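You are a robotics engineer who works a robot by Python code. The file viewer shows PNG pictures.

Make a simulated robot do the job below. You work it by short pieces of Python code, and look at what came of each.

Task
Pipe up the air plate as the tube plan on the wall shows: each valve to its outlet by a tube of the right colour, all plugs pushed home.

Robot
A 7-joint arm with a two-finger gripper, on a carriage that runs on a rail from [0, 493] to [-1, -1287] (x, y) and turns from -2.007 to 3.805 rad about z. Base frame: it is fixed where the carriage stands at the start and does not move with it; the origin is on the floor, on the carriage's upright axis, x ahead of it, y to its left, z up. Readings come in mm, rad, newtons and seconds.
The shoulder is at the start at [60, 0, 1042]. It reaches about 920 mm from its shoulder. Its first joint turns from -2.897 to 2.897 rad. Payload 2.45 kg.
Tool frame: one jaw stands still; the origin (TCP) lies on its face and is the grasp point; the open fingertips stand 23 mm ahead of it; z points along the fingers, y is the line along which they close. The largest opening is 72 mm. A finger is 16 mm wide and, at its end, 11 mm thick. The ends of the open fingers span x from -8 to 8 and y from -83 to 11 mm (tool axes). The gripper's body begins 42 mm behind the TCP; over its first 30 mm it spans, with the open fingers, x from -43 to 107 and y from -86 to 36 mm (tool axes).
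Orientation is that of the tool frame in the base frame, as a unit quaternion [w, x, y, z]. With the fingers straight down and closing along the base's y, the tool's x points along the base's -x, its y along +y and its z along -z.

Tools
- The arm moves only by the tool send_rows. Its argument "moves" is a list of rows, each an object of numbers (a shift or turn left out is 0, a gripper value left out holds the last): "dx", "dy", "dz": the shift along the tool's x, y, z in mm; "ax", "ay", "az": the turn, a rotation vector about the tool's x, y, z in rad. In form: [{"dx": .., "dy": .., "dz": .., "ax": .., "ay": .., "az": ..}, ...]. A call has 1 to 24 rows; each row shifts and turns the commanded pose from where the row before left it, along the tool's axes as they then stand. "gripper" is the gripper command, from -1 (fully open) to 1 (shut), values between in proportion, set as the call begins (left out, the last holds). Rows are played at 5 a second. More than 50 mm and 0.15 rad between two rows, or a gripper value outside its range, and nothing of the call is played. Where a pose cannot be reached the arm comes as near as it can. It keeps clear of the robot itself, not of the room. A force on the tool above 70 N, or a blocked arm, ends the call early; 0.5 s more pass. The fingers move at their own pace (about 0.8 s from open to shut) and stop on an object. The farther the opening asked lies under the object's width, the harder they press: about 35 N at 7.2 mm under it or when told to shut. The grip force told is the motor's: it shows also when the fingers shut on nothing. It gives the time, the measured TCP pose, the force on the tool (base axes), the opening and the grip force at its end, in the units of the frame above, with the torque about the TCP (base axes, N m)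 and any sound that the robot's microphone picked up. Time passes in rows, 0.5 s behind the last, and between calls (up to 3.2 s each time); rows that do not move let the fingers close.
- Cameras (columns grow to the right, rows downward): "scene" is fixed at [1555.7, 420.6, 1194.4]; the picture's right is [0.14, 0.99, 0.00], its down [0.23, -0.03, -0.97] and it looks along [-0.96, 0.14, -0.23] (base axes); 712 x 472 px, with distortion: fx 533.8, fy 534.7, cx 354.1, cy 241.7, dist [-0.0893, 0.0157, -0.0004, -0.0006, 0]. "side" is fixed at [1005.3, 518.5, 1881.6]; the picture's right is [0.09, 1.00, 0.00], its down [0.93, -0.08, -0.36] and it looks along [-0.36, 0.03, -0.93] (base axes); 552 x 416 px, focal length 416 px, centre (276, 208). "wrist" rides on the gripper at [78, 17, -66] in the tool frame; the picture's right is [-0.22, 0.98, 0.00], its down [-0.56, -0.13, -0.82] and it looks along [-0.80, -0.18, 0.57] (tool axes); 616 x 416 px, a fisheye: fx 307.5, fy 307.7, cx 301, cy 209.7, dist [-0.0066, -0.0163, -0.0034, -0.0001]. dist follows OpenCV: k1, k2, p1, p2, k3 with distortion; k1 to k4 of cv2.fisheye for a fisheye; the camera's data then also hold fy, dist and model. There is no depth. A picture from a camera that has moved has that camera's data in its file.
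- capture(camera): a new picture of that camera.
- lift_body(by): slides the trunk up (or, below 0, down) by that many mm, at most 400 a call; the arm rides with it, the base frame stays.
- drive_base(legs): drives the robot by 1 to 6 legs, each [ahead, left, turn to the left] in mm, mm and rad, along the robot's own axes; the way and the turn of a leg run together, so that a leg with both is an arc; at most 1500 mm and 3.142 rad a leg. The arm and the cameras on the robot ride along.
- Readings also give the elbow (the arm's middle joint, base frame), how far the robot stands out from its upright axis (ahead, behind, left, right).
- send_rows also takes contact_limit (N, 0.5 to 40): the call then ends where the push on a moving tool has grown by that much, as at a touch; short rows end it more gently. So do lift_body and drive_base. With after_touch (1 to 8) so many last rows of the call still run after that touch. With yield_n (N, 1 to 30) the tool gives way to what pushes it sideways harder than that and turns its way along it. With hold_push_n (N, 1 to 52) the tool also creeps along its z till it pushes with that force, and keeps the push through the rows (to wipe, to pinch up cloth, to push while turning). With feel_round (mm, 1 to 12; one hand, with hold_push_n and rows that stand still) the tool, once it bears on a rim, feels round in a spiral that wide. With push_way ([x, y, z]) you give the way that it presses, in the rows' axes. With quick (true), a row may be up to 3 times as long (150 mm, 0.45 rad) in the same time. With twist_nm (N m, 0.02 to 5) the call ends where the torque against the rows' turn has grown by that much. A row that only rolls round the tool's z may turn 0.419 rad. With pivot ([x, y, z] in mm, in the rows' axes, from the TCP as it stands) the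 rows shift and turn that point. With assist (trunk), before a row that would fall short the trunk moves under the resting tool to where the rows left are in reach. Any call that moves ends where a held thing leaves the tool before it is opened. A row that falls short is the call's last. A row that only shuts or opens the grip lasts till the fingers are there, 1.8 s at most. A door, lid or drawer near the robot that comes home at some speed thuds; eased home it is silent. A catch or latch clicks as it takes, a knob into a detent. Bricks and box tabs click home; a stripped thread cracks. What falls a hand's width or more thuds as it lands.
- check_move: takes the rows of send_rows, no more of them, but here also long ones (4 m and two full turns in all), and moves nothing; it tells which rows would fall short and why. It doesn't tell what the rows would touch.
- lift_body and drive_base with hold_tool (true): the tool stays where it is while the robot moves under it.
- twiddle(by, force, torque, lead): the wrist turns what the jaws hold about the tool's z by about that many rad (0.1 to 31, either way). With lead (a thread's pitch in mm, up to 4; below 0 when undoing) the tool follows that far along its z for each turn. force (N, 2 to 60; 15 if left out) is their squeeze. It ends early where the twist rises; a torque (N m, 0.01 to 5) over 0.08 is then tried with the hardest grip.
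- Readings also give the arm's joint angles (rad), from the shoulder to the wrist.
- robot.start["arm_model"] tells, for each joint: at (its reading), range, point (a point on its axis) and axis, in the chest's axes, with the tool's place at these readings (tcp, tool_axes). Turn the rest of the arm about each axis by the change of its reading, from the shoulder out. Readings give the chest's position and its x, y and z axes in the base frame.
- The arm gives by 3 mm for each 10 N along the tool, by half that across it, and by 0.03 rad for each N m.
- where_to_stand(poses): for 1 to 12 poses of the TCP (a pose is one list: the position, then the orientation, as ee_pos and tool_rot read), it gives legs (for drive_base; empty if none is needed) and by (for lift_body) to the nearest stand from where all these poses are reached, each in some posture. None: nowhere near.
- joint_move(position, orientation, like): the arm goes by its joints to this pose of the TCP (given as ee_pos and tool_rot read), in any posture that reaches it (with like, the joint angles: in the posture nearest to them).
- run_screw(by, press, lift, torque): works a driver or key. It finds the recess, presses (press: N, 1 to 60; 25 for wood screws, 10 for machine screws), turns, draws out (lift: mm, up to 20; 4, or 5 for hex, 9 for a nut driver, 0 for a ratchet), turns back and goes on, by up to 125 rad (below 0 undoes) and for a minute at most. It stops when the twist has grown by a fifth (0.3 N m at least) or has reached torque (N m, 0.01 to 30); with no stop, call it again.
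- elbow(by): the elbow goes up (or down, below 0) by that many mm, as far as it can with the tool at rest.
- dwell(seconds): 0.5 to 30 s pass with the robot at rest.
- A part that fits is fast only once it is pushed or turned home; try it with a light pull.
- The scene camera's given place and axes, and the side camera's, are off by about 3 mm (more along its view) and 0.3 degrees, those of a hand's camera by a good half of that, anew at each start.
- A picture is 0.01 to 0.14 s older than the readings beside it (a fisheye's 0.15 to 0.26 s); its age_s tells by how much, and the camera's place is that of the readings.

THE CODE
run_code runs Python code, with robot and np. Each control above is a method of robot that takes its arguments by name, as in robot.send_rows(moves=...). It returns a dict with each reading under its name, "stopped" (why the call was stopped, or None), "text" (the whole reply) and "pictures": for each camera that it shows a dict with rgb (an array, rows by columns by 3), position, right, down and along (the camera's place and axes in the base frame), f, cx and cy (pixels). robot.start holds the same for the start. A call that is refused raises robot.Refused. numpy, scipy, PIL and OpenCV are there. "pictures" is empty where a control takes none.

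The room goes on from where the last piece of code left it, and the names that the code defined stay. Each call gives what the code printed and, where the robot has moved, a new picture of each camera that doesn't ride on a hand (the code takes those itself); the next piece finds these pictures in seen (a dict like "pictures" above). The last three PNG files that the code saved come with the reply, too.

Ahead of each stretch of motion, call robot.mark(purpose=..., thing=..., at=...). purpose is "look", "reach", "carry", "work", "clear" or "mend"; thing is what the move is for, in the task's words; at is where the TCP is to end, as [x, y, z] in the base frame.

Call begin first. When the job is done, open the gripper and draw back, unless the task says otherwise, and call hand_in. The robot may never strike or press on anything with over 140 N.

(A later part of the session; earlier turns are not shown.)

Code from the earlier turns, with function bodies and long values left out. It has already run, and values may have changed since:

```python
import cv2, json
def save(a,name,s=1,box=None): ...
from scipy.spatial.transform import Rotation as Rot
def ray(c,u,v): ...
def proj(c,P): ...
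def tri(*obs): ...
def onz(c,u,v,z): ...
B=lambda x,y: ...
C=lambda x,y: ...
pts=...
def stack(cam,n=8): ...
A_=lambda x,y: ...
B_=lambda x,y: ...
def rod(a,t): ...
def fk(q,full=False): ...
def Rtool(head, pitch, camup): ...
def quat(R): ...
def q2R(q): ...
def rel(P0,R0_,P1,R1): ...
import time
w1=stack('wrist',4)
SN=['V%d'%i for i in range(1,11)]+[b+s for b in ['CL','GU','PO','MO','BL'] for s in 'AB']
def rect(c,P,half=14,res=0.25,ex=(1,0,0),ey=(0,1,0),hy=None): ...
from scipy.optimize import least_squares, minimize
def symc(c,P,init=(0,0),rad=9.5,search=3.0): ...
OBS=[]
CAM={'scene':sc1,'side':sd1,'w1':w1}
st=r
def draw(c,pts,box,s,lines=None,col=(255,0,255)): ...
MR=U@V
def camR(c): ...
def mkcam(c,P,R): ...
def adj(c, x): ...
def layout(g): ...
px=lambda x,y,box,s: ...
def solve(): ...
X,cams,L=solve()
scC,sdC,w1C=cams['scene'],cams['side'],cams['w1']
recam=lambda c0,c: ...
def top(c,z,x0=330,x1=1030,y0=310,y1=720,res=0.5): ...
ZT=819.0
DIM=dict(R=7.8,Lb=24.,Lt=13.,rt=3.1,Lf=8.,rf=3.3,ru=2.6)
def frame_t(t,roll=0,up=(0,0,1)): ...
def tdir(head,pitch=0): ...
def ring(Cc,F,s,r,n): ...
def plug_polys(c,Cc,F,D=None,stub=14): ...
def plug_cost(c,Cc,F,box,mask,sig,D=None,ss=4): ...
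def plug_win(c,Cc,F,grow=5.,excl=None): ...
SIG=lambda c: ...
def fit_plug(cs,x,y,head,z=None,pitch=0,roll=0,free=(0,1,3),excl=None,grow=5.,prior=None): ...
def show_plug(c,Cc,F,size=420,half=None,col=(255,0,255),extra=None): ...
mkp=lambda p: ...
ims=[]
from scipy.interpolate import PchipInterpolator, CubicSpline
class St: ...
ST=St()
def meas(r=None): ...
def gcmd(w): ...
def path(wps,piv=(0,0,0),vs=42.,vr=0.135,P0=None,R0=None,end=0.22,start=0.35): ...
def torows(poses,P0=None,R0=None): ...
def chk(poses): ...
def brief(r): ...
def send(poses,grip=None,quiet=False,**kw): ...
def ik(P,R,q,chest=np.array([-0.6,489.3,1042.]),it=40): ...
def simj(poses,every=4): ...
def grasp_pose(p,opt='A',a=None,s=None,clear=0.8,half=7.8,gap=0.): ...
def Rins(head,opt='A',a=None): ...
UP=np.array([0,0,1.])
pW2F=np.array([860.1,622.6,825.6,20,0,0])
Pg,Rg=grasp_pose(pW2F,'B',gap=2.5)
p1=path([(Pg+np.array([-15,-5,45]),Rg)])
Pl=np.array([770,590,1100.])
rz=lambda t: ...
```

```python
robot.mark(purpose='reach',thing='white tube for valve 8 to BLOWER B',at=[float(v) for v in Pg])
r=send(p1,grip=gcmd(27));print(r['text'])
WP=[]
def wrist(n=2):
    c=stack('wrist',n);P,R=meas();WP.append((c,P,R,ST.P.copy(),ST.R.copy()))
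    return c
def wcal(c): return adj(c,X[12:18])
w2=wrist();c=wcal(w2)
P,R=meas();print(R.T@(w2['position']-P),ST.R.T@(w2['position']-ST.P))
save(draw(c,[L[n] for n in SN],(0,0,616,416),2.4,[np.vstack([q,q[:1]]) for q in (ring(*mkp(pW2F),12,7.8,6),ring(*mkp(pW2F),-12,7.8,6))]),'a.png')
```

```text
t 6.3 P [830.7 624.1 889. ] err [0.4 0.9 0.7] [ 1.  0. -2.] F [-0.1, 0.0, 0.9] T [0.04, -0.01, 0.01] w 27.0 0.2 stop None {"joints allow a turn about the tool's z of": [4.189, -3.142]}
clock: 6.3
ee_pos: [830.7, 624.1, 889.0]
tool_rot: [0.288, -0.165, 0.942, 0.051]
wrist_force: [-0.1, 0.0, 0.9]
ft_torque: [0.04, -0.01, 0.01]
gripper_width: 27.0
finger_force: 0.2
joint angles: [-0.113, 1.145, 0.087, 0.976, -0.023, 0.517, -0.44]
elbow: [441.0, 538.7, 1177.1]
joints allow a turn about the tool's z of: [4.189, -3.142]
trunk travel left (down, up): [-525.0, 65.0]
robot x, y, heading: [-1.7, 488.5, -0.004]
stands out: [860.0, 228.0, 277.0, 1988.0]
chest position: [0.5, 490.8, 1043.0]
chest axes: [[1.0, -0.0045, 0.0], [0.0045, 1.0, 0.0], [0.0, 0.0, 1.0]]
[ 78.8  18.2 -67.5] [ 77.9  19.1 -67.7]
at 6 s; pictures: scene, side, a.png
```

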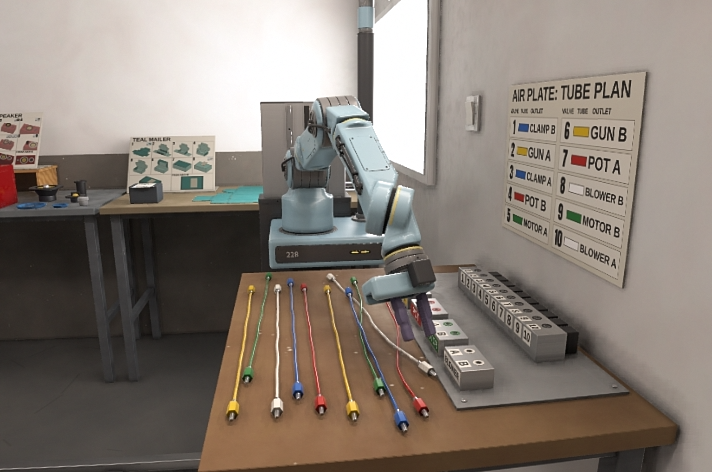

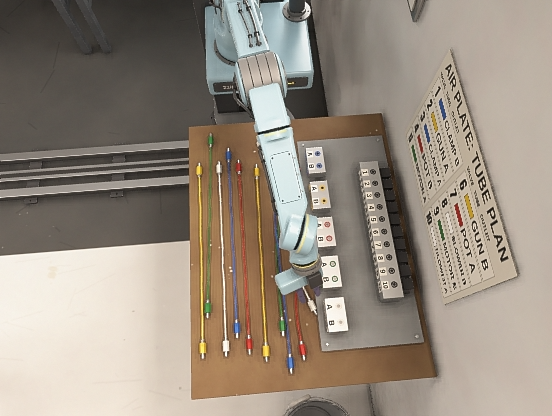

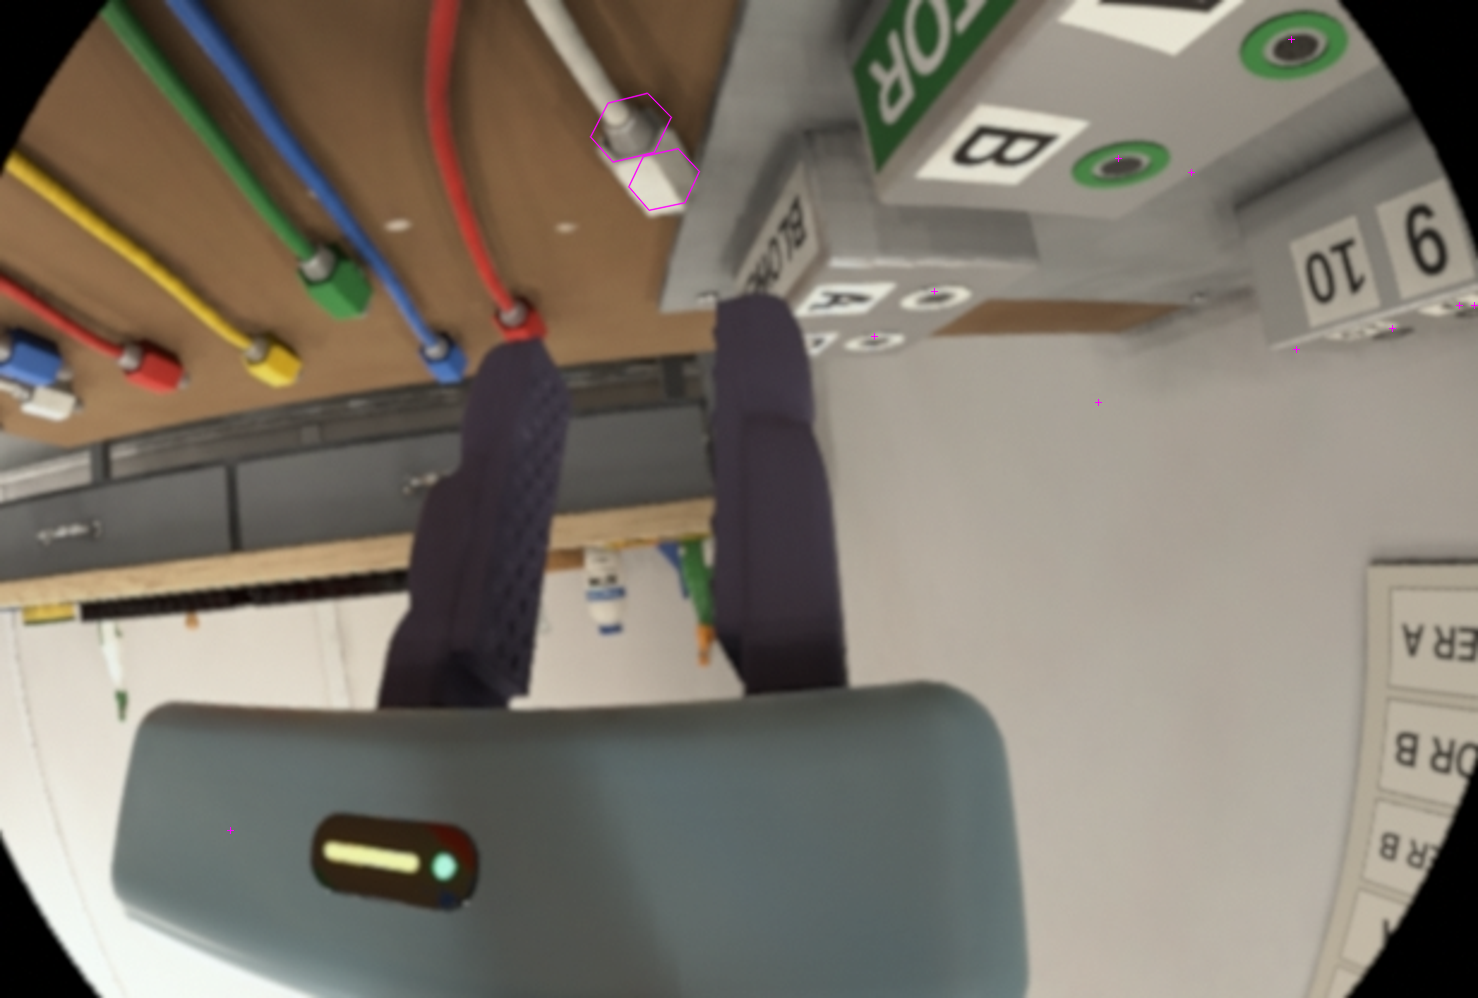

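```python
MP=np.array([78.3,18.0,-65.9]);toolcam=mkcam(w1,MP,MR)
def wavg(c,P,R):
    Rc_=camR(c);U,_,V=np.linalg.svd(Rc_+R@MR)
    return mkcam(c,(np.array(c['position'])+P+R@MP)/2,U@V)
CAM['w1']=wavg(w1,*meas(st));CAM['w2']=wavg(w2,*meas())
c=wcal(CAM['w2'])
for n in ['MOA','MOB','BLA','BLB']:
    uv,e,d=symc(c,L[n],rad=8.5,search=5);print(n,round(e,2),d);OBS.append(('w2',n,uv,0.4))
X,cams,L=solve();scC,sdC,w1C=cams['scene'],cams['side'],cams['w1']
p,e=fit_plug([cams['w2'],scC,sdC],860,622.6,20,free=(0,1,2,3));print(p,e)
p_,e=fit_plug([cams['w2']],860,622.6,20,z=p[2],free=(0,1,3,5));print(p_,e)
im=np.hstack([show_plug(c,*mkp(p),400) for c in [cams['w2'],scC,sdC]])
im2=np.hstack([cv2.resize(rect(cams['w2'],L['MOA'],12,.06),(400,400)),cv2.resize(rect(cams['w2'],L['MOB'],12,.06),(400,400)),show_plug(cams['w2'],*mkp(p_),400)])
save(np.vstack([im,im2]),'a.png')
# plate edge
for u,v in ((745,3),(700,160),(662,308)): print([onz(cams['w2'],u/2.4,v/2.4,z) for z in (821,823,825)])
```

```text
MOA 0.5 [1.2 1.2 0. ]
MOB 0.82 [1.8 1.2 0. ]
BLA 0.05 [5.  2.5 0. ]
BLB 0.74 [5. 2. 0.]
rms 0.38961300280748085
scene [-1.442   2.0815 -1.4703 -0.0032 -0.0037 -0.0012] 
side [ 0.0103 -0.721   1.1623  0.0005  0.001  -0.0026] 
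mount [ 0.1556 -0.6948  1.5558  0.0005  0.0007  0.0006] [0.6835 0.4598 0.9145 0.0019 0.002  0.0024]
layout [ -0.0008 679.9343 823.6197 870.3445  34.0462 679.8508 683.4219 855.4115 105.1042  38.0103] 
sd [0.0015 1.0191 0.8533 0.841  0.0705 0.8879 0.7298 0.7304 0.1911 0.2137]
[860.7 622.3 826.2  20.2   0.    0. ] 4.398354391259861
[860.2 621.3 826.2  19.8   0.   -5.4] 1.0838543592780654
[array([818.1, 634.8, 821. ]), array([815.9, 634.1, 823. ]), array([813.6, 633.4, 825. ])]
[array([871.7, 635.1, 821. ]), array([868. , 634.4, 823. ]), array([864.4, 633.7, 825. ])]
[array([978.9, 635.9, 821. ]), array([972.5, 635.2, 823. ]), array([966.2, 634.4, 825. ])]
at 6 s; pictures: a.png
```

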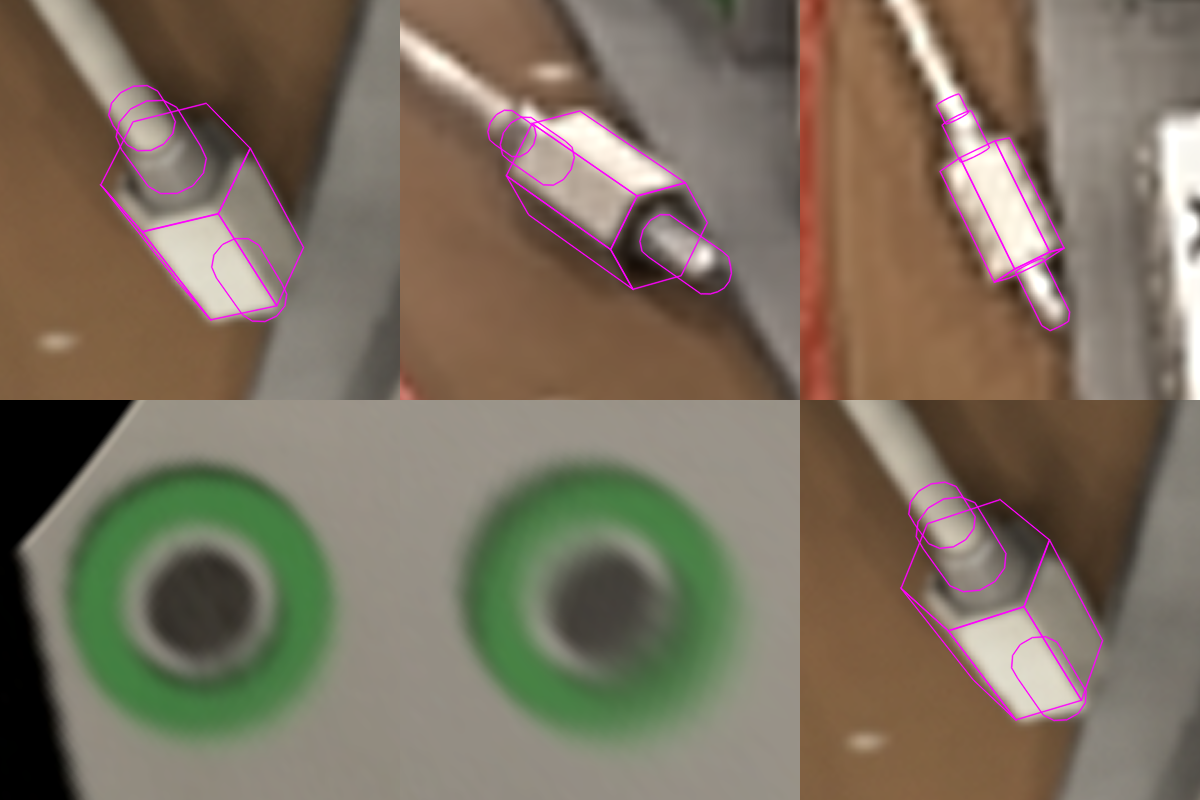

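```python
ZT=819.5
pW2F=np.array([860.4,621.6,826.2,20,0,0])
Pg,Rg=grasp_pose(pW2F,'B',gap=2.2);lat=Rg[:,1]
r=send(path([(Pg+UP*22,Rg),(Pg+UP*9,Rg)],vs=20))
P2=Pg-lat*9
ps=[(Pg+UP*5.5,Rg),(Pg+UP*5.2-lat*4,Rg),(P2+UP*5,Rg)]+[(P2+UP*h,Rg) for h in (3,1.5,0,-1.2,-2.4,-3.6)]
r=send(ps,contact_limit=3);print(r['text'][:300])
P,R=meas();print('low corners',[(P+R@np.array([8,y,23])) for y in (0,8,-27,-35)])
c=wcal(wavg(wrist(),*meas()));save(draw(c,None,(130,20,450,260),3.5),'a.png')
```

```text
t 7.6 P [845.8 625.6 854.4] err [ 0.  -1.3  1.6] [ 1.  0. -2.] F [0.1, -0.1, -0.1] T [-0.02, -0.01, 0.01] w 27.0 0.0 stop None {"joints allow a turn about the tool's z of": [4.014, -2.967]}
t 10.1 P [850.3 618.6 843.8] err [1.4 0.1 3.6] [ 1.  0. -2.] F [0.4, 0.0, -0.1] T [-0.01, 0.0, 0.0] w 27.0 0.1 stop stopped in row 9: the force on the tool changed by as much as was asked; the commanded pose now lies on the row's line, as far along as the tool got {"joints allow a turn about the tool's z of": [4.014, -2.967], 'stopped in row 9': "the force on the tool changed by as much as was asked; the commanded pose now lies on the row's line, as far along as the tool got"}
clock: 10.1
ee_pos: [850.3, 618.6, 843.8]
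tool_rot: [0.288, -0.165, 0.942, 0.051]
wrist_force: [0.4, 0.0, -0.1]
ft_torque: [-0.01, 0.0, 0.0]
gripper_width: 27.0
finger_force: 0.1
joint angles: [-0.105, 1.279, 0.093, 0.812, -0.035, 0.55, -0.464]
elbow: [458.4, 531.2, 1124.1]
joints allow a turn about
low corners [array([856.2, 620.7, 820.3]), array([853.4, 628.3, 820.3]), array([865.3, 595.4, 820.2]), array([868.1, 587.8, 820.2])]
at 10 s; pictures: scene, side, a.png
```

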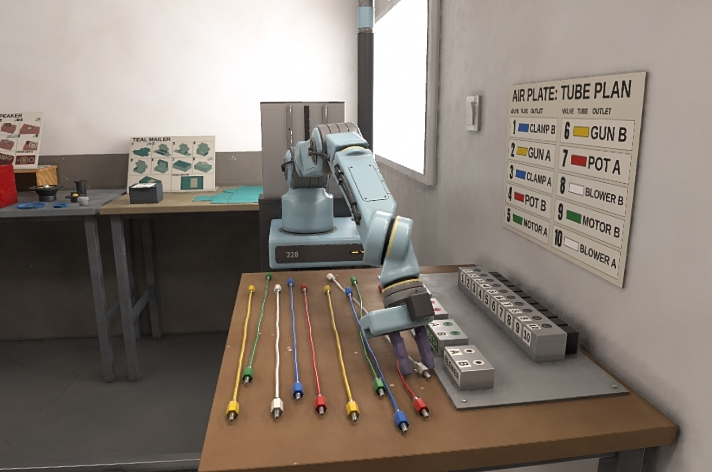

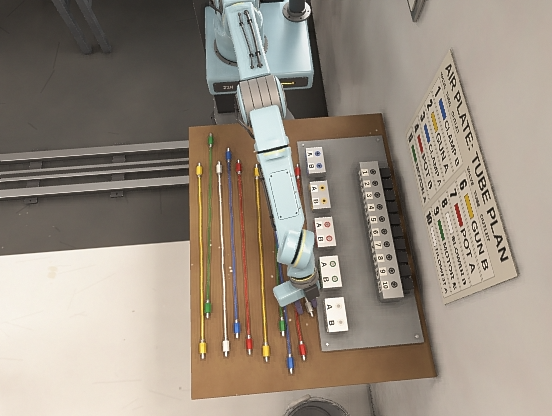

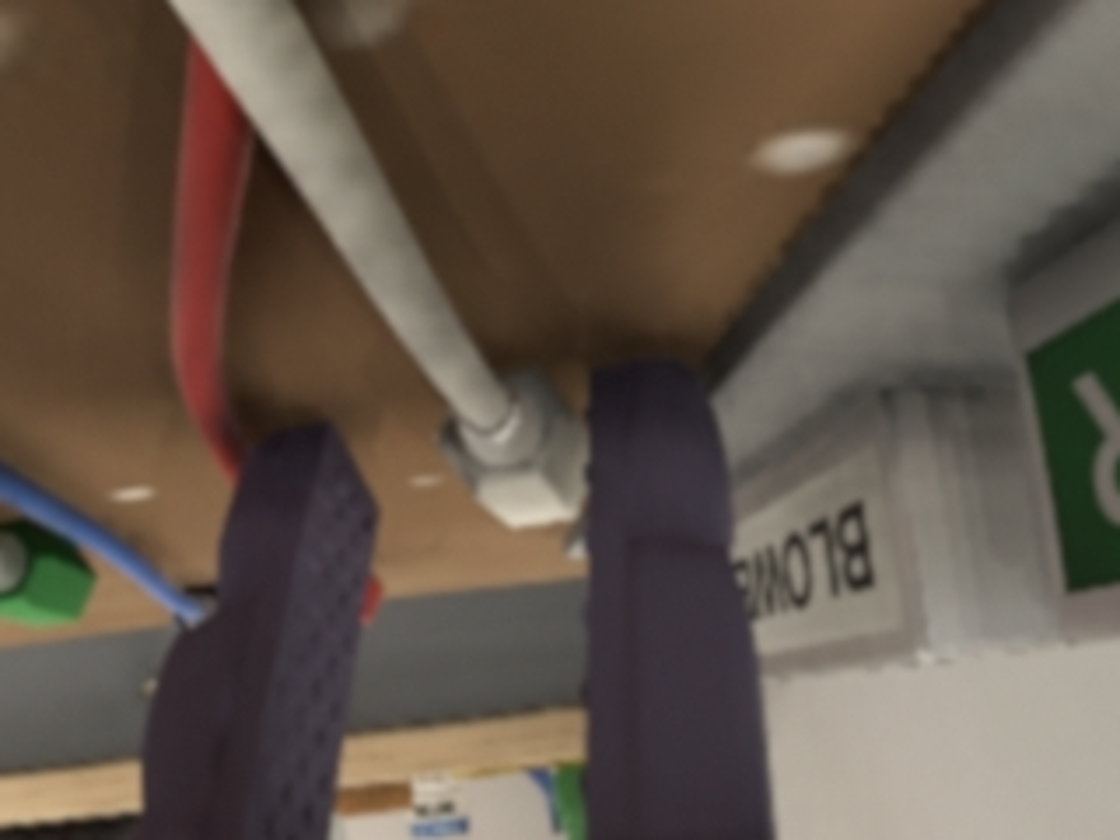

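```python
def send(poses,grip=None,quiet=False,**kw):
    for i in range(0,len(poses),24):
        ch=poses[i:i+24];a=dict(moves=torows(ch),**kw);Pprev=ST.P
        if grip is not None and i==0: a['gripper']=grip
        r=robot.send_rows(**a);ST.r=r;ST.P,ST.R=ch[-1];ST.log.append({k:v for k,v in r.items() if k!='pictures'})
        P,R=meas(r)
        if r['stopped'] and "on the row's line" in r['stopped']:
            pl=[Pprev]+[p for p,_ in ch];best=None
            for j in range(len(ch)):
                d=pl[j+1]-pl[j];t=np.clip((P-pl[j])@d/max(d@d,1e-9),0,1);q=pl[j]+t*d
                if best is None or np.linalg.norm(q-P)<best[0]: best=(np.linalg.norm(q-P),q,ch[j][1])
            ST.P,ST.R=best[1],best[2]
        if not quiet: brief(r)
        if np.linalg.norm(P-ST.P)>8 and 'hold_push_n' not in kw: print('OFF PATH');ST.P,ST.R=P,R;r['stopped']=r['stopped'] or 'off path'
        if r['stopped']: return r
    return r
def brief(r):
    P,R=meas(r);e=Rot.from_matrix(R@ST.R.T).as_rotvec()
    ex=[l for l in r['text'].split('\n') if not l.startswith(('clock','ee_pos','tool_rot','wrist_force','ft_torque','gripper_width','finger_force','joint','elbow','trunk travel','robot x','stands out','chest'))]
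    print('t',r['clock'],'P',P,'err',P-ST.P,(e*1000).round(),'F',r['wrist_force'],'T',r['ft_torque'],'w',r['gripper_width'],r['finger_force'],'|',' / '.join(ex))
ST.P=np.array([P2[0],P2[1],843.8]);ST.R=Rg
Pgr=ST.P+UP*0.5
r=send([(Pgr,Rg)]*4,grip=1.0)
Rgr=Rg
robot.mark(purpose='carry',thing='white tube, first plug to BLOWER B',at=[890,690,880])
r=send(path([(Pgr+UP*25+[-3,-2,0],Rg),(np.array([800,590,1040.]),Rg)],vs=30))
w=wrist();c=wcal(wavg(w,*meas()));save(draw(c,None,(130,20,450,260),3.5),'a.png')
```

```text
t 11.4 P [850.2 618.6 843.8] err [ 1.3  0.1 -0.5] [ 1.  0. -2.] F [-0.4, 0.4, 0.9] T [0.01, 0.0, 0.03] w 13.3 34.8 | mean force: [-0.33, 0.2, -0.28]
t 13.8 P [ 801.7  589.1 1040.1] err [ 1.7 -0.9  0.1] [ 1.  0. -2.] F [0.0, 0.4, -0.9] T [0.04, -0.01, 0.0] w 13.3 34.1 |
at 14 s; pictures: scene, side, a.png
```

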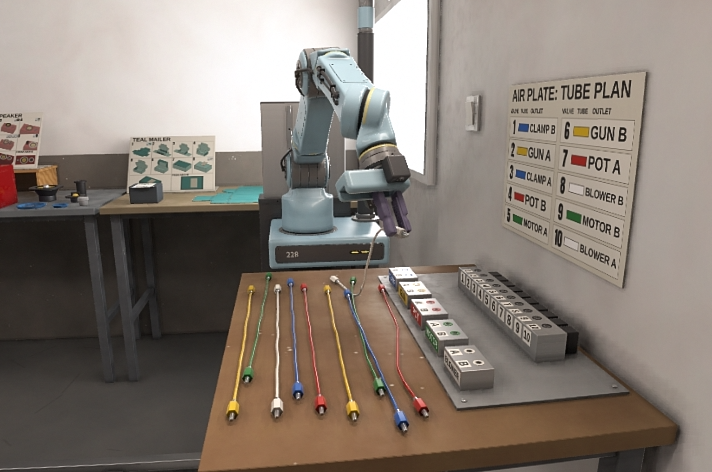

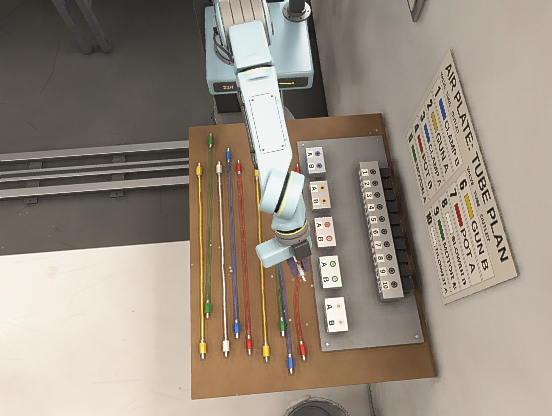

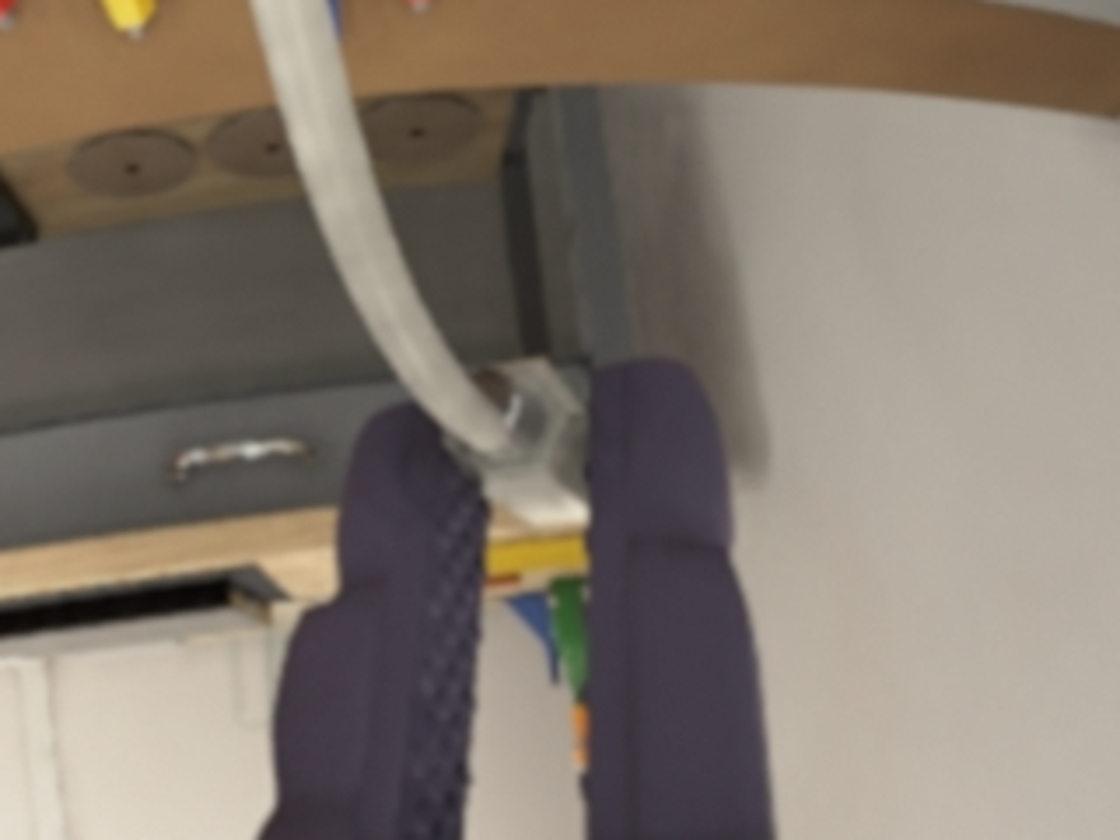

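```python
def fixed(n=4):
    return recam(scC,stack('scene',n)),recam(sdC,stack('side',n))
s1,s2=fixed()
P,R=meas()
Cin=Rg.T@(np.array([860.4,621.6,826.9])-Pgr);Cin[1]=-6.9;tin=Rg.T@tdir(20);print(Cin,tin)
def inhand(Cin,tin,P,R,roll=0):
    t=R@tin;y=R[:,1]-t*(t@R[:,1]);y/=np.linalg.norm(y);u=np.cross(t,y)
    # flats against the pads: a corner points along u
    F=np.stack([t,u*np.cos(roll)-y*np.sin(roll),-y*np.cos(roll)-u*np.sin(roll)],1)
    return P+R@Cin,F
Cc,F=inhand(Cin,tin,P,R)
fing=lambda P,R,w:[P+np.array([[8,y,23],[-8,y,23],[-8,y,0],[8,y,0]])@R.T for y in (0,-w)]
tc=recam(adj(toolcam,X[12:18]),w)
a=np.hstack([show_plug(s1,Cc,F,460,22,extra=fing(P,R,13.3)),show_plug(s2,Cc,F,460,22,extra=fing(P,R,13.3)),show_plug(tc,*inhand(Cin,tin,np.zeros(3),np.eye(3)),460,55)])
save(a,'a.png')
save(s1['rgb'],'b.png',5,(300,200,460,340))
```

```text
[-0.1 -6.9 21.1] [-0.8 -0.   0.6]
at 14 s; pictures: a.png, b.png
```

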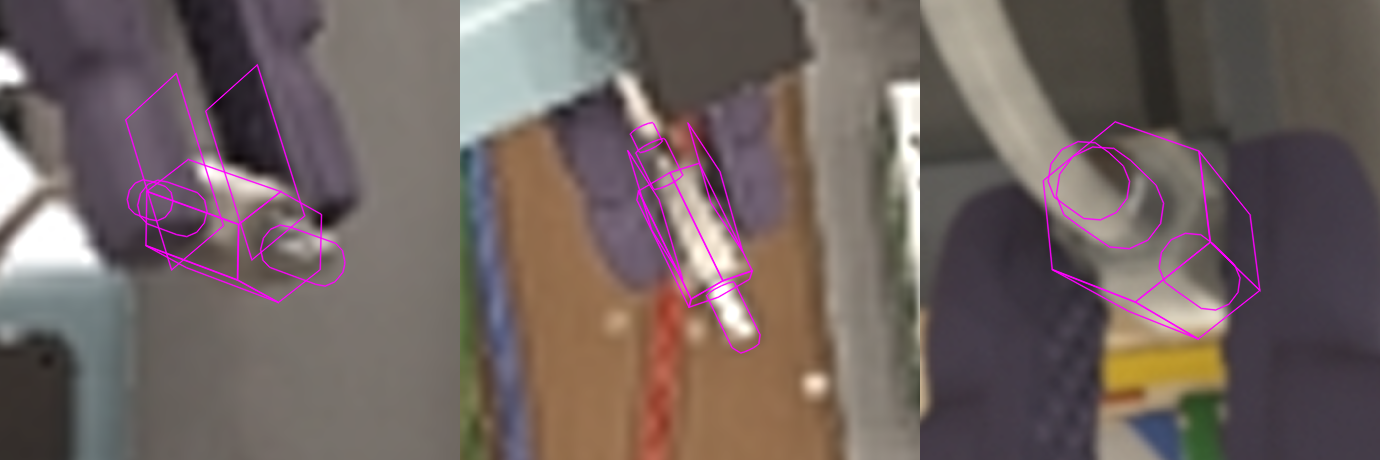

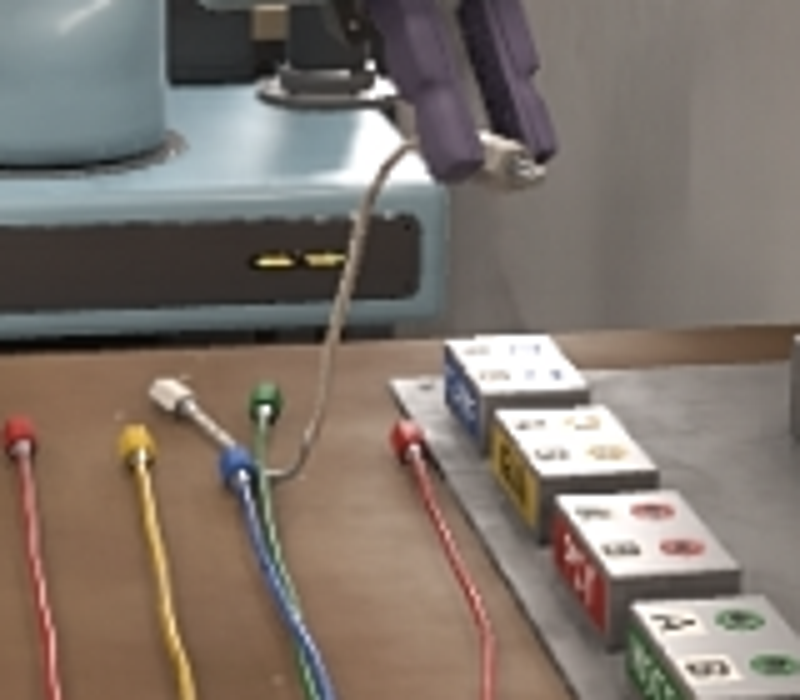

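```python
def plug_edges(c,Cc,F,parts=('body','tip','fer'),n=7):
    D=DIM;h=D['Lb']/2;eye=np.array(c['position']);a=ring(Cc,F,h,D['R'],6);b=ring(Cc,F,-h,D['R'],6)
    vis=[((a[i]+a[(i+1)%6])/2-(Cc+F[:,0]*h))@(eye-a[i])>0 for i in range(6)];s=(eye-Cc)@F[:,0];E=[]
    if 'body' in parts:
        for i in range(6):
            j=(i+1)%6
            if vis[i] or vis[i-1]: E.append((a[i],b[i]))
            if vis[i] or s>h: E.append((a[i],a[j]))
            if vis[i] or s<-h: E.append((b[i],b[j]))
    nn=np.cross(F[:,0],eye-Cc);nn/=np.linalg.norm(nn)
    if 'tip' in parts:
        for sg in(1,-1): E.append((Cc+F[:,0]*(h+3)+sg*nn*D['rt'],Cc+F[:,0]*(h+D['Lt']-1.5)+sg*nn*D['rt']))
    if 'fer' in parts:
        for sg in(1,-1): E.append((Cc-F[:,0]*(h+1)+sg*nn*D['rf'],Cc-F[:,0]*(h+D['Lf'])+sg*nn*D['rf']))
    return E
def crop(c,P,half,size=460,gain=1.):
    m=proj(c,P)[0];x0,y0=(m-half).round().astype(int);s=size/(2*half)
    M=np.array([[s,0,(.5-x0)*s-.5],[0,s,(.5-y0)*s-.5]])
    im=cv2.warpAffine(c['rgb'],M,(size,size),flags=cv2.INTER_CUBIC)
    return np.clip(im*gain,0,255).astype(np.uint8),(lambda x,y:((x+.5)/s-.5+x0,(y+.5)/s-.5+y0))
w=wrist(6);tc=recam(adj(toolcam,X[12:18]),w);s1,s2=fixed(8)
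i1,f1=crop(s1,Cc,18,480,1.3);i2,f2=crop(s2,Cc,18,480);i3,f3=crop(tc,Cin,45,480,1.3)
save(np.hstack([i1,i2,i3]),'a.png')
```

```text
at 14 s; pictures: a.png
```

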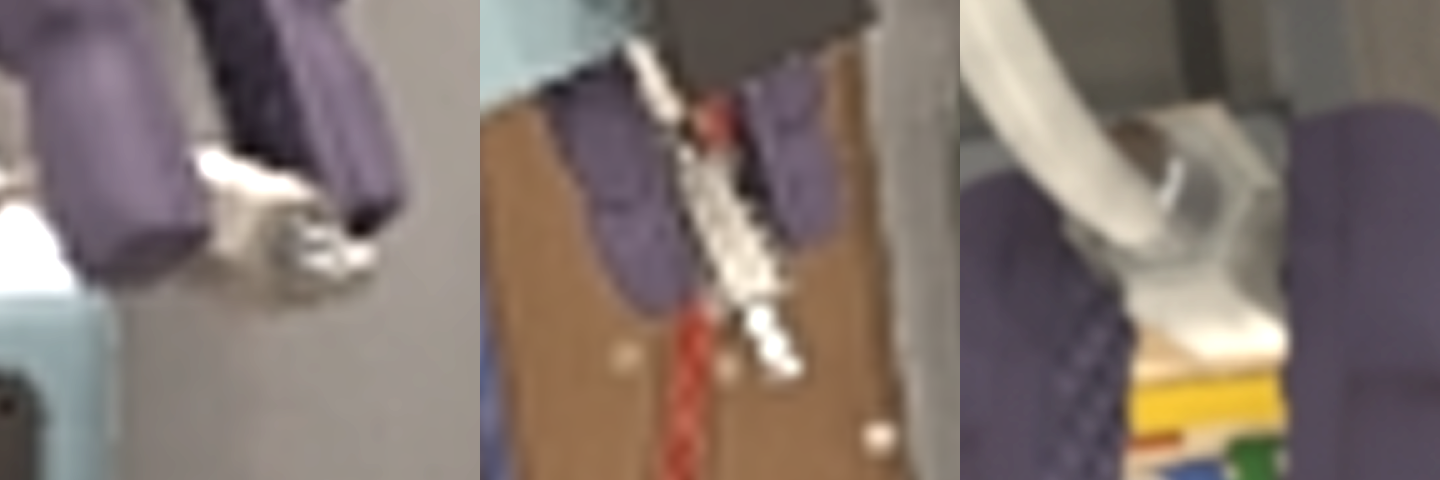

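```python
def gradimg(c,sig):
    im=cv2.GaussianBlur(c['rgb'].astype(np.float32),(0,0),sig)
    return cv2.Sobel(im,cv2.CV_32F,1,0,ksize=3)/8,cv2.Sobel(im,cv2.CV_32F,0,1,ksize=3)/8
def edge_score(c,G,E,excl=None,n=9):
    t=(np.arange(n)+.5)/n;A=np.array([e[0] for e in E]);Bq=np.array([e[1] for e in E])
    ua,ub=proj(c,A),proj(c,Bq);d=ub-ua;ln=np.linalg.norm(d,axis=1);nr=np.stack([-d[:,1],d[:,0]],1)/np.maximum(ln,1e-6)[:,None]
    uv=(ua[:,None]+d[:,None]*t[None,:,None]).astype(np.float32)
    gx=cv2.remap(G[0],uv[...,0],uv[...,1],cv2.INTER_CUBIC);gy=cv2.remap(G[1],uv[...,0],uv[...,1],cv2.INTER_CUBIC)
    g=np.linalg.norm(gx*nr[:,None,0:1]+gy*nr[:,None,1:2],axis=2)
    if excl is not None: g=g*(1-cv2.remap(excl,uv[...,0],uv[...,1],cv2.INTER_LINEAR))
    return float((np.sqrt(g).mean(1)*np.linalg.norm(Bq-A,axis=1)).sum())
FIXM=np.zeros((416,616),np.float32);cv2.fillPoly(FIXM,[np.array([[295,120],[345,118],[360,300],[294,300]])],1.);FIXM=cv2.GaussianBlur(FIXM,(0,0),1)
def tin_of(ang,yaw=0): a=np.radians(ang);return np.array([np.sin(a),np.radians(yaw),np.cos(a)])/np.hypot(1,np.radians(yaw))
I3=np.eye(3);Z3=np.zeros(3)
G=gradimg(tc,0.7);res=[]
for roll0 in (0,15,30,45):
  for a0 in (-56,-62,-50):
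    def f(v):
        Cc_,F_=inhand(np.array([v[0],v[1],v[2]]),tin_of(v[3]*3),Z3,I3,np.radians(v[4]*8))
        return -edge_score(tc,G,plug_edges(tc,Cc_,F_,('body',)),FIXM)+3*((v[1]+6.7)/0.7)**2+1*((v[0]-Cin[0])**2+(v[2]-Cin[2])**2)
    x0=np.array([Cin[0],-6.7,Cin[2],a0/3,roll0/8])
    s=minimize(f,x0,method='Nelder-Mead',options=dict(initial_simplex=np.vstack([x0,x0+np.eye(5)*.8]),xatol=.02,fatol=.02))
    res.append((s.fun,*(s.x*[1,1,1,3,8])))
res=np.array(sorted(res));print(res[:6])
b=res[0];hp=(b[1:4],tin_of(b[4]));ro=np.radians(b[5])
a=np.hstack([show_plug(s1,*inhand(*hp,P,R,ro),460,18),show_plug(s2,*inhand(*hp,P,R,ro),460,18),show_plug(tc,*inhand(*hp,Z3,I3,ro),460,45)]);save(a,'a.png')
```

```text
[[-490.4    0.1   -8.3   22.8  -70.2   28.5]
 [-477.    -1.7   -7.    23.   -56.3   29.8]
 [-476.    -1.    -7.    22.5  -56.9   30.3]
 [-475.3   -1.2   -6.9   22.5  -55.9   29. ]
 [-454.6    1.    -7.4   21.8  -54.7   28.9]
 [-435.6    0.    -7.4   21.7  -62.7   20.2]]
at 14 s; pictures: a.png
```

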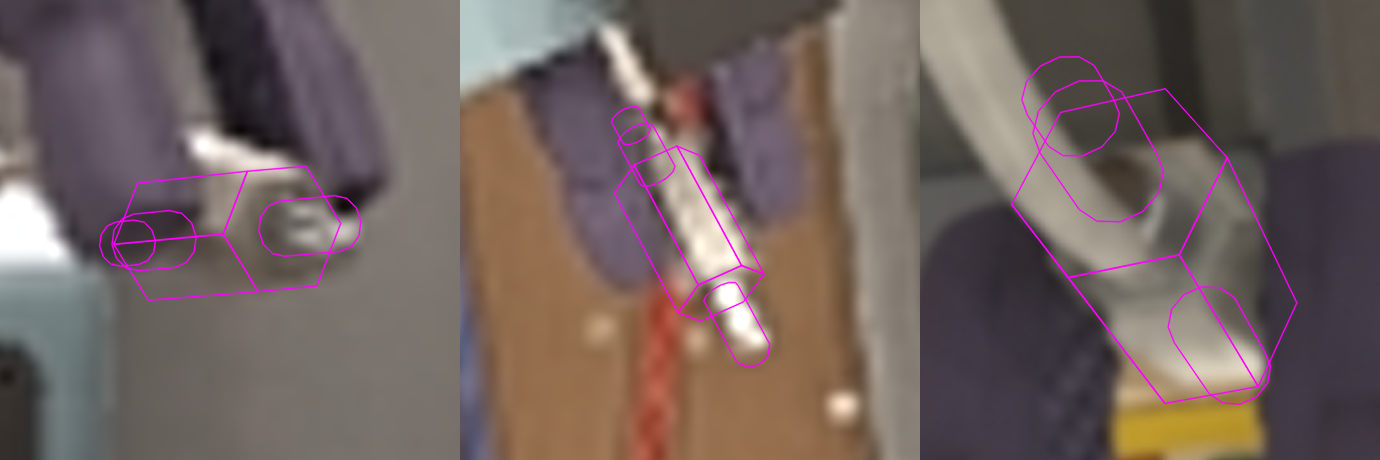

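```python
b=res[3];hp=(b[1:4],tin_of(b[4]));ro=np.radians(b[5])
a=np.hstack([show_plug(s1,*inhand(*hp,P,R,ro),480,16),show_plug(s2,*inhand(*hp,P,R,ro),480,16),show_plug(tc,*inhand(*hp,Z3,I3,ro),480,38)]);save(a,'a.png')
```

```text
at 14 s; pictures: a.png
```

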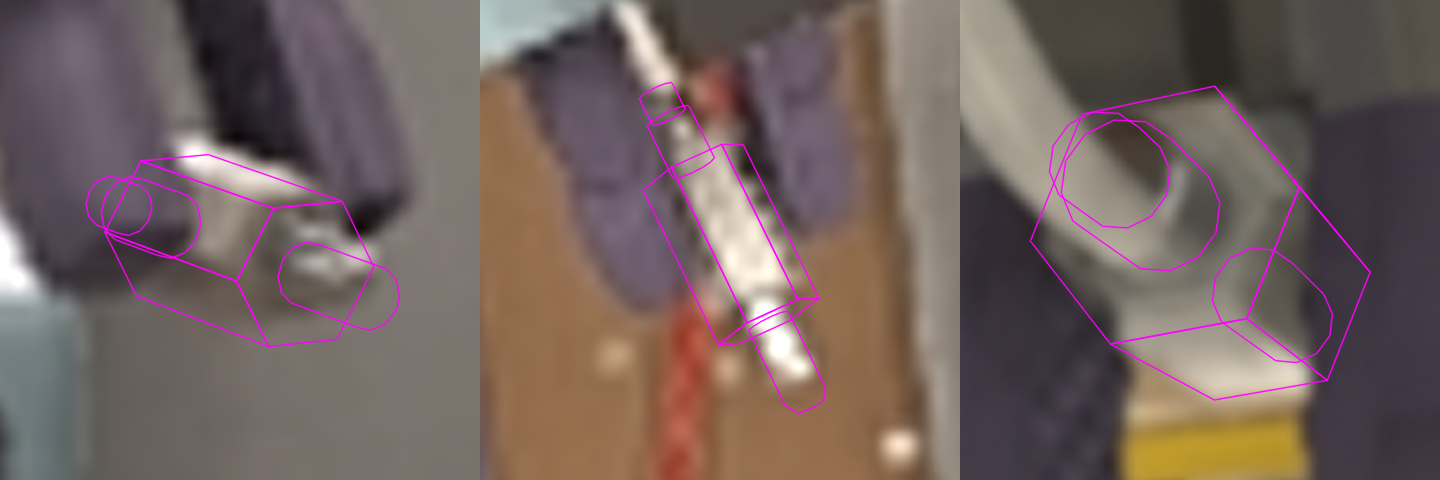

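```python
sets=[('G2F',[cams['w2'],scC,sdC],(902,544,0)),('Y2F',[cams['w2'],scC,sdC],(957.8,499.3,0)),('Y2N',[w1C,sdC],(481,509.2,180)),('R1N',[w1C,sdC],(461,460.5,180)),('R2N',[w1C,sdC],(489,624.5,177))]
PP=[fit_plug(cs,*g,free=(0,1,2,3))[0] for nm,cs,g in sets];print(np.array(PP))
for key,vals in (('R',np.arange(6.4,8.6,.3)),('Lb',np.arange(21,27,1.)),('Lt',np.arange(10,16,1.)),('rt',np.arange(2.2,3.8,.3)),('Lf',np.arange(5,11,1.)),('ru',np.arange(1.8,3.3,.3))):
    o=[]
    for v in vals:
        D=dict(DIM);D[key]=v
        o.append([plug_cost(cs[0],*mkp(p),*plug_win(cs[0],*mkp(p)),1.3,D) for (nm,cs,g),p in zip(sets,PP)])
    o=np.array(o);print(key,vals[o.argmin(0)],vals[o.sum(1).argmin()])
save(np.hstack([np.vstack([crop(cs[0],p[:3],h,360,1.2)[0],show_plug(cs[0],*mkp(p),360,h)]) for (nm,cs,g),p,h in zip([sets[0],sets[1],sets[4],('W',[cams['w2']],0)],[PP[0],PP[1],PP[4],pW2F],(24,20,24,34))]),'a.png')
```

```text
[[901.9 544.  825.7  -0.8   0.    0. ]
 [957.7 499.2 825.7  -0.8   0.    0. ]
 [481.  509.  825.4 179.    0.    0. ]
 [461.4 460.3 826.4 180.1   0.    0. ]
 [489.3 625.4 826.6 176.5   0.    0. ]]
R [7.6 7.6 7.  8.2 7.6] 7.6
Lb [24. 26. 23. 23. 23.] 24.0
Lt [15. 13. 10. 11. 10.] 10.0
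rt [3.7 3.1 2.2 2.2 2.2] 2.2
Lf [7. 8. 8. 8. 7.] 8.0
ru [2.7 1.8 1.8 1.8 3. ] 2.1
at 14 s; pictures: a.png
```

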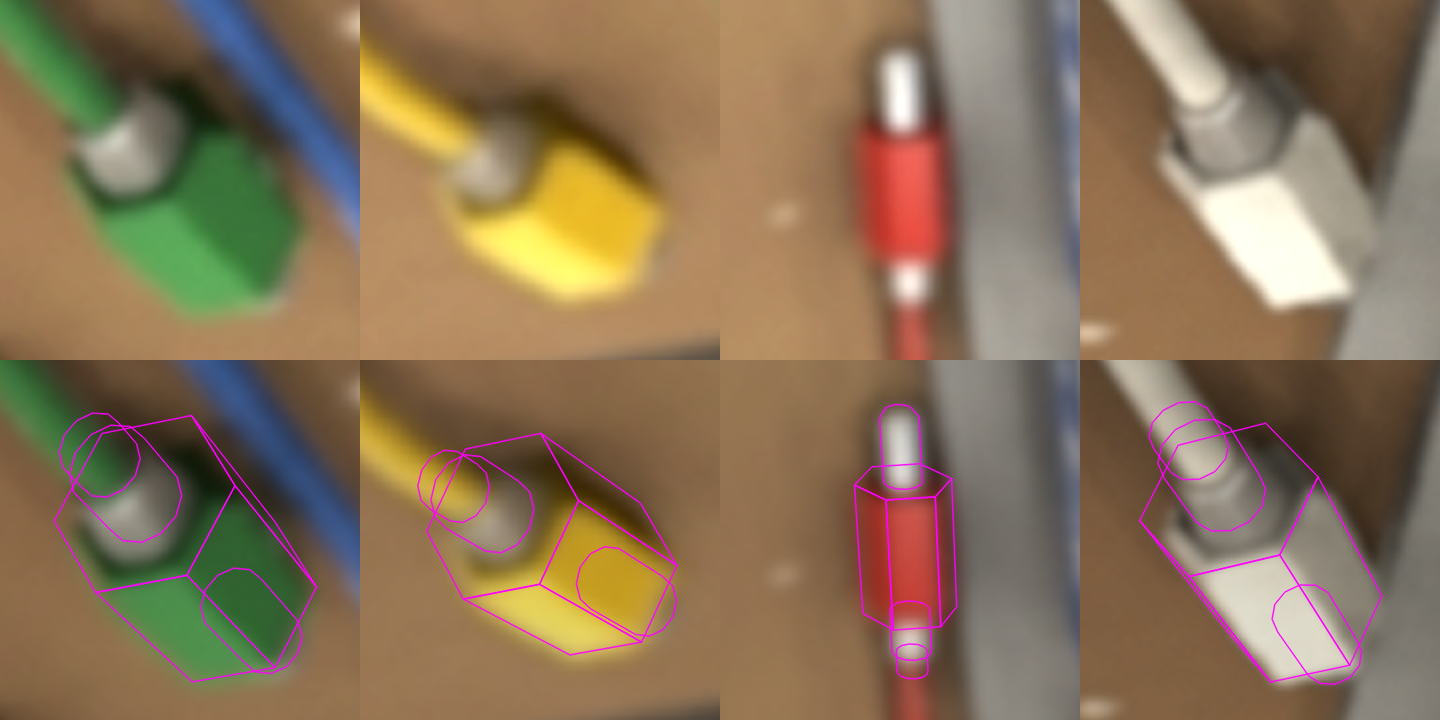

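```python
DIM.update(R=6.93,Lb=24.,Lt=12.,rt=2.8,Lf=7.,rf=3.2,ru=2.2);ZT=819.8
def fit_inhand(tc,Cin,ang,w,rolls=(30,),sd_pos=1.5,sd_ang=5.,parts=('body',),show=4):
    G=gradimg(tc,0.7);res=[];t0=tin_of(ang);n0=np.array([t0[2],0,-t0[0]])
    for roll0 in rolls:
      for a0 in (ang,ang-4,ang+4):
       for dn,dt in ((0,0),(1,0),(-1,0),(0,2),(0,-2)):
        def f(v):
            Cc_,F_=inhand(Cin*[1,0,1]+n0*v[0]+[0,v[1],0]+t0*v[2],tin_of(v[3]*3),Z3,I3,np.radians(v[4]*8))
            return -edge_score(tc,G,plug_edges(tc,Cc_,F_,parts),FIXM)+4*(((v[1]+w/2)/0.5)**2+(v[0]/sd_pos)**2+(v[2]/(2*sd_pos))**2+((v[3]*3-ang)/sd_ang)**2)
        x0=np.array([dn,-w/2,dt,a0/3,roll0/8])
        s=minimize(f,x0,method='Nelder-Mead',options=dict(initial_simplex=np.vstack([x0,x0+np.eye(5)*.6]),xatol=.03,fatol=.05))
        v=s.x;res.append((s.fun,*(Cin*[1,0,1]+n0*v[0]+[0,v[1],0]+t0*v[2]),v[3]*3,v[4]*8,v[0],v[2]))
    res=np.array(sorted(res));print(res[:show]);return res
Cin=Rg.T@(np.array([860.4,621.6,825.8])-Pgr);print(Cin)
res=fit_inhand(tc,Cin,-56,13.3)
b=res[0];hp=(b[1:4],tin_of(b[4]));ro=np.radians(b[5])
a=np.hstack([show_plug(s1,*inhand(*hp,P,R,ro),480,16),show_plug(s2,*inhand(*hp,P,R,ro),480,16),show_plug(tc,*inhand(*hp,Z3,I3,ro),480,38)]);save(a,'a.png')
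```

```text
[ 0.5 -1.  22. ]
[[-449.5    0.1   -6.5   21.1  -59.6   33.4   -1.    -0.2]
 [-448.9   -0.3   -6.5   21.4  -59.9   33.9   -0.9    0.3]
 [-448.5   -0.5   -6.6   21.6  -60.2   34.1   -0.8    0.6]
 [-443.4   -1.5   -6.8   22.6  -60.9   34.4   -0.6    2. ]]
at 14 s; pictures: a.png
```

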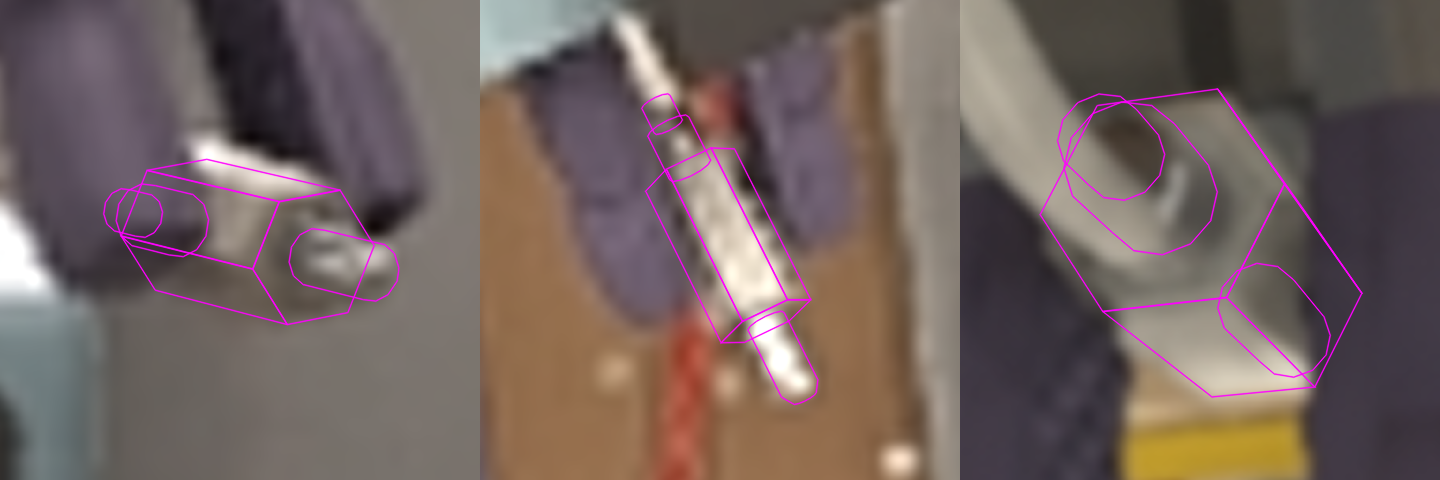

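```python
HP=(np.array([0.1,-6.6,21.3]),tin_of(-58))
Ri=Rins(8,'B',58)
ps=path([(np.array([775,615,1095.]),Rtool(14,44,False)@rz(-90)),(np.array([745,655,1130.]),Ri)],vr=0.145)
print(len(ps),chk(ps))
r=send(ps)
s1,s2=fixed()
save(s1['rgb'],'a.png',4,(250,120,500,360))
w=wrist();save(w['rgb'],'b.png',2)
```

```text
24 every row is in reach
t 19.1 P [ 745.2  653.9 1130.3] err [ 0.2 -1.1  0.3] [ 4. -4. -5.] F [1.0, 0.5, 0.1] T [0.03, -0.03, 0.04] w 13.3 34.8 |
at 19 s; pictures: scene, side, a.png, b.png
```

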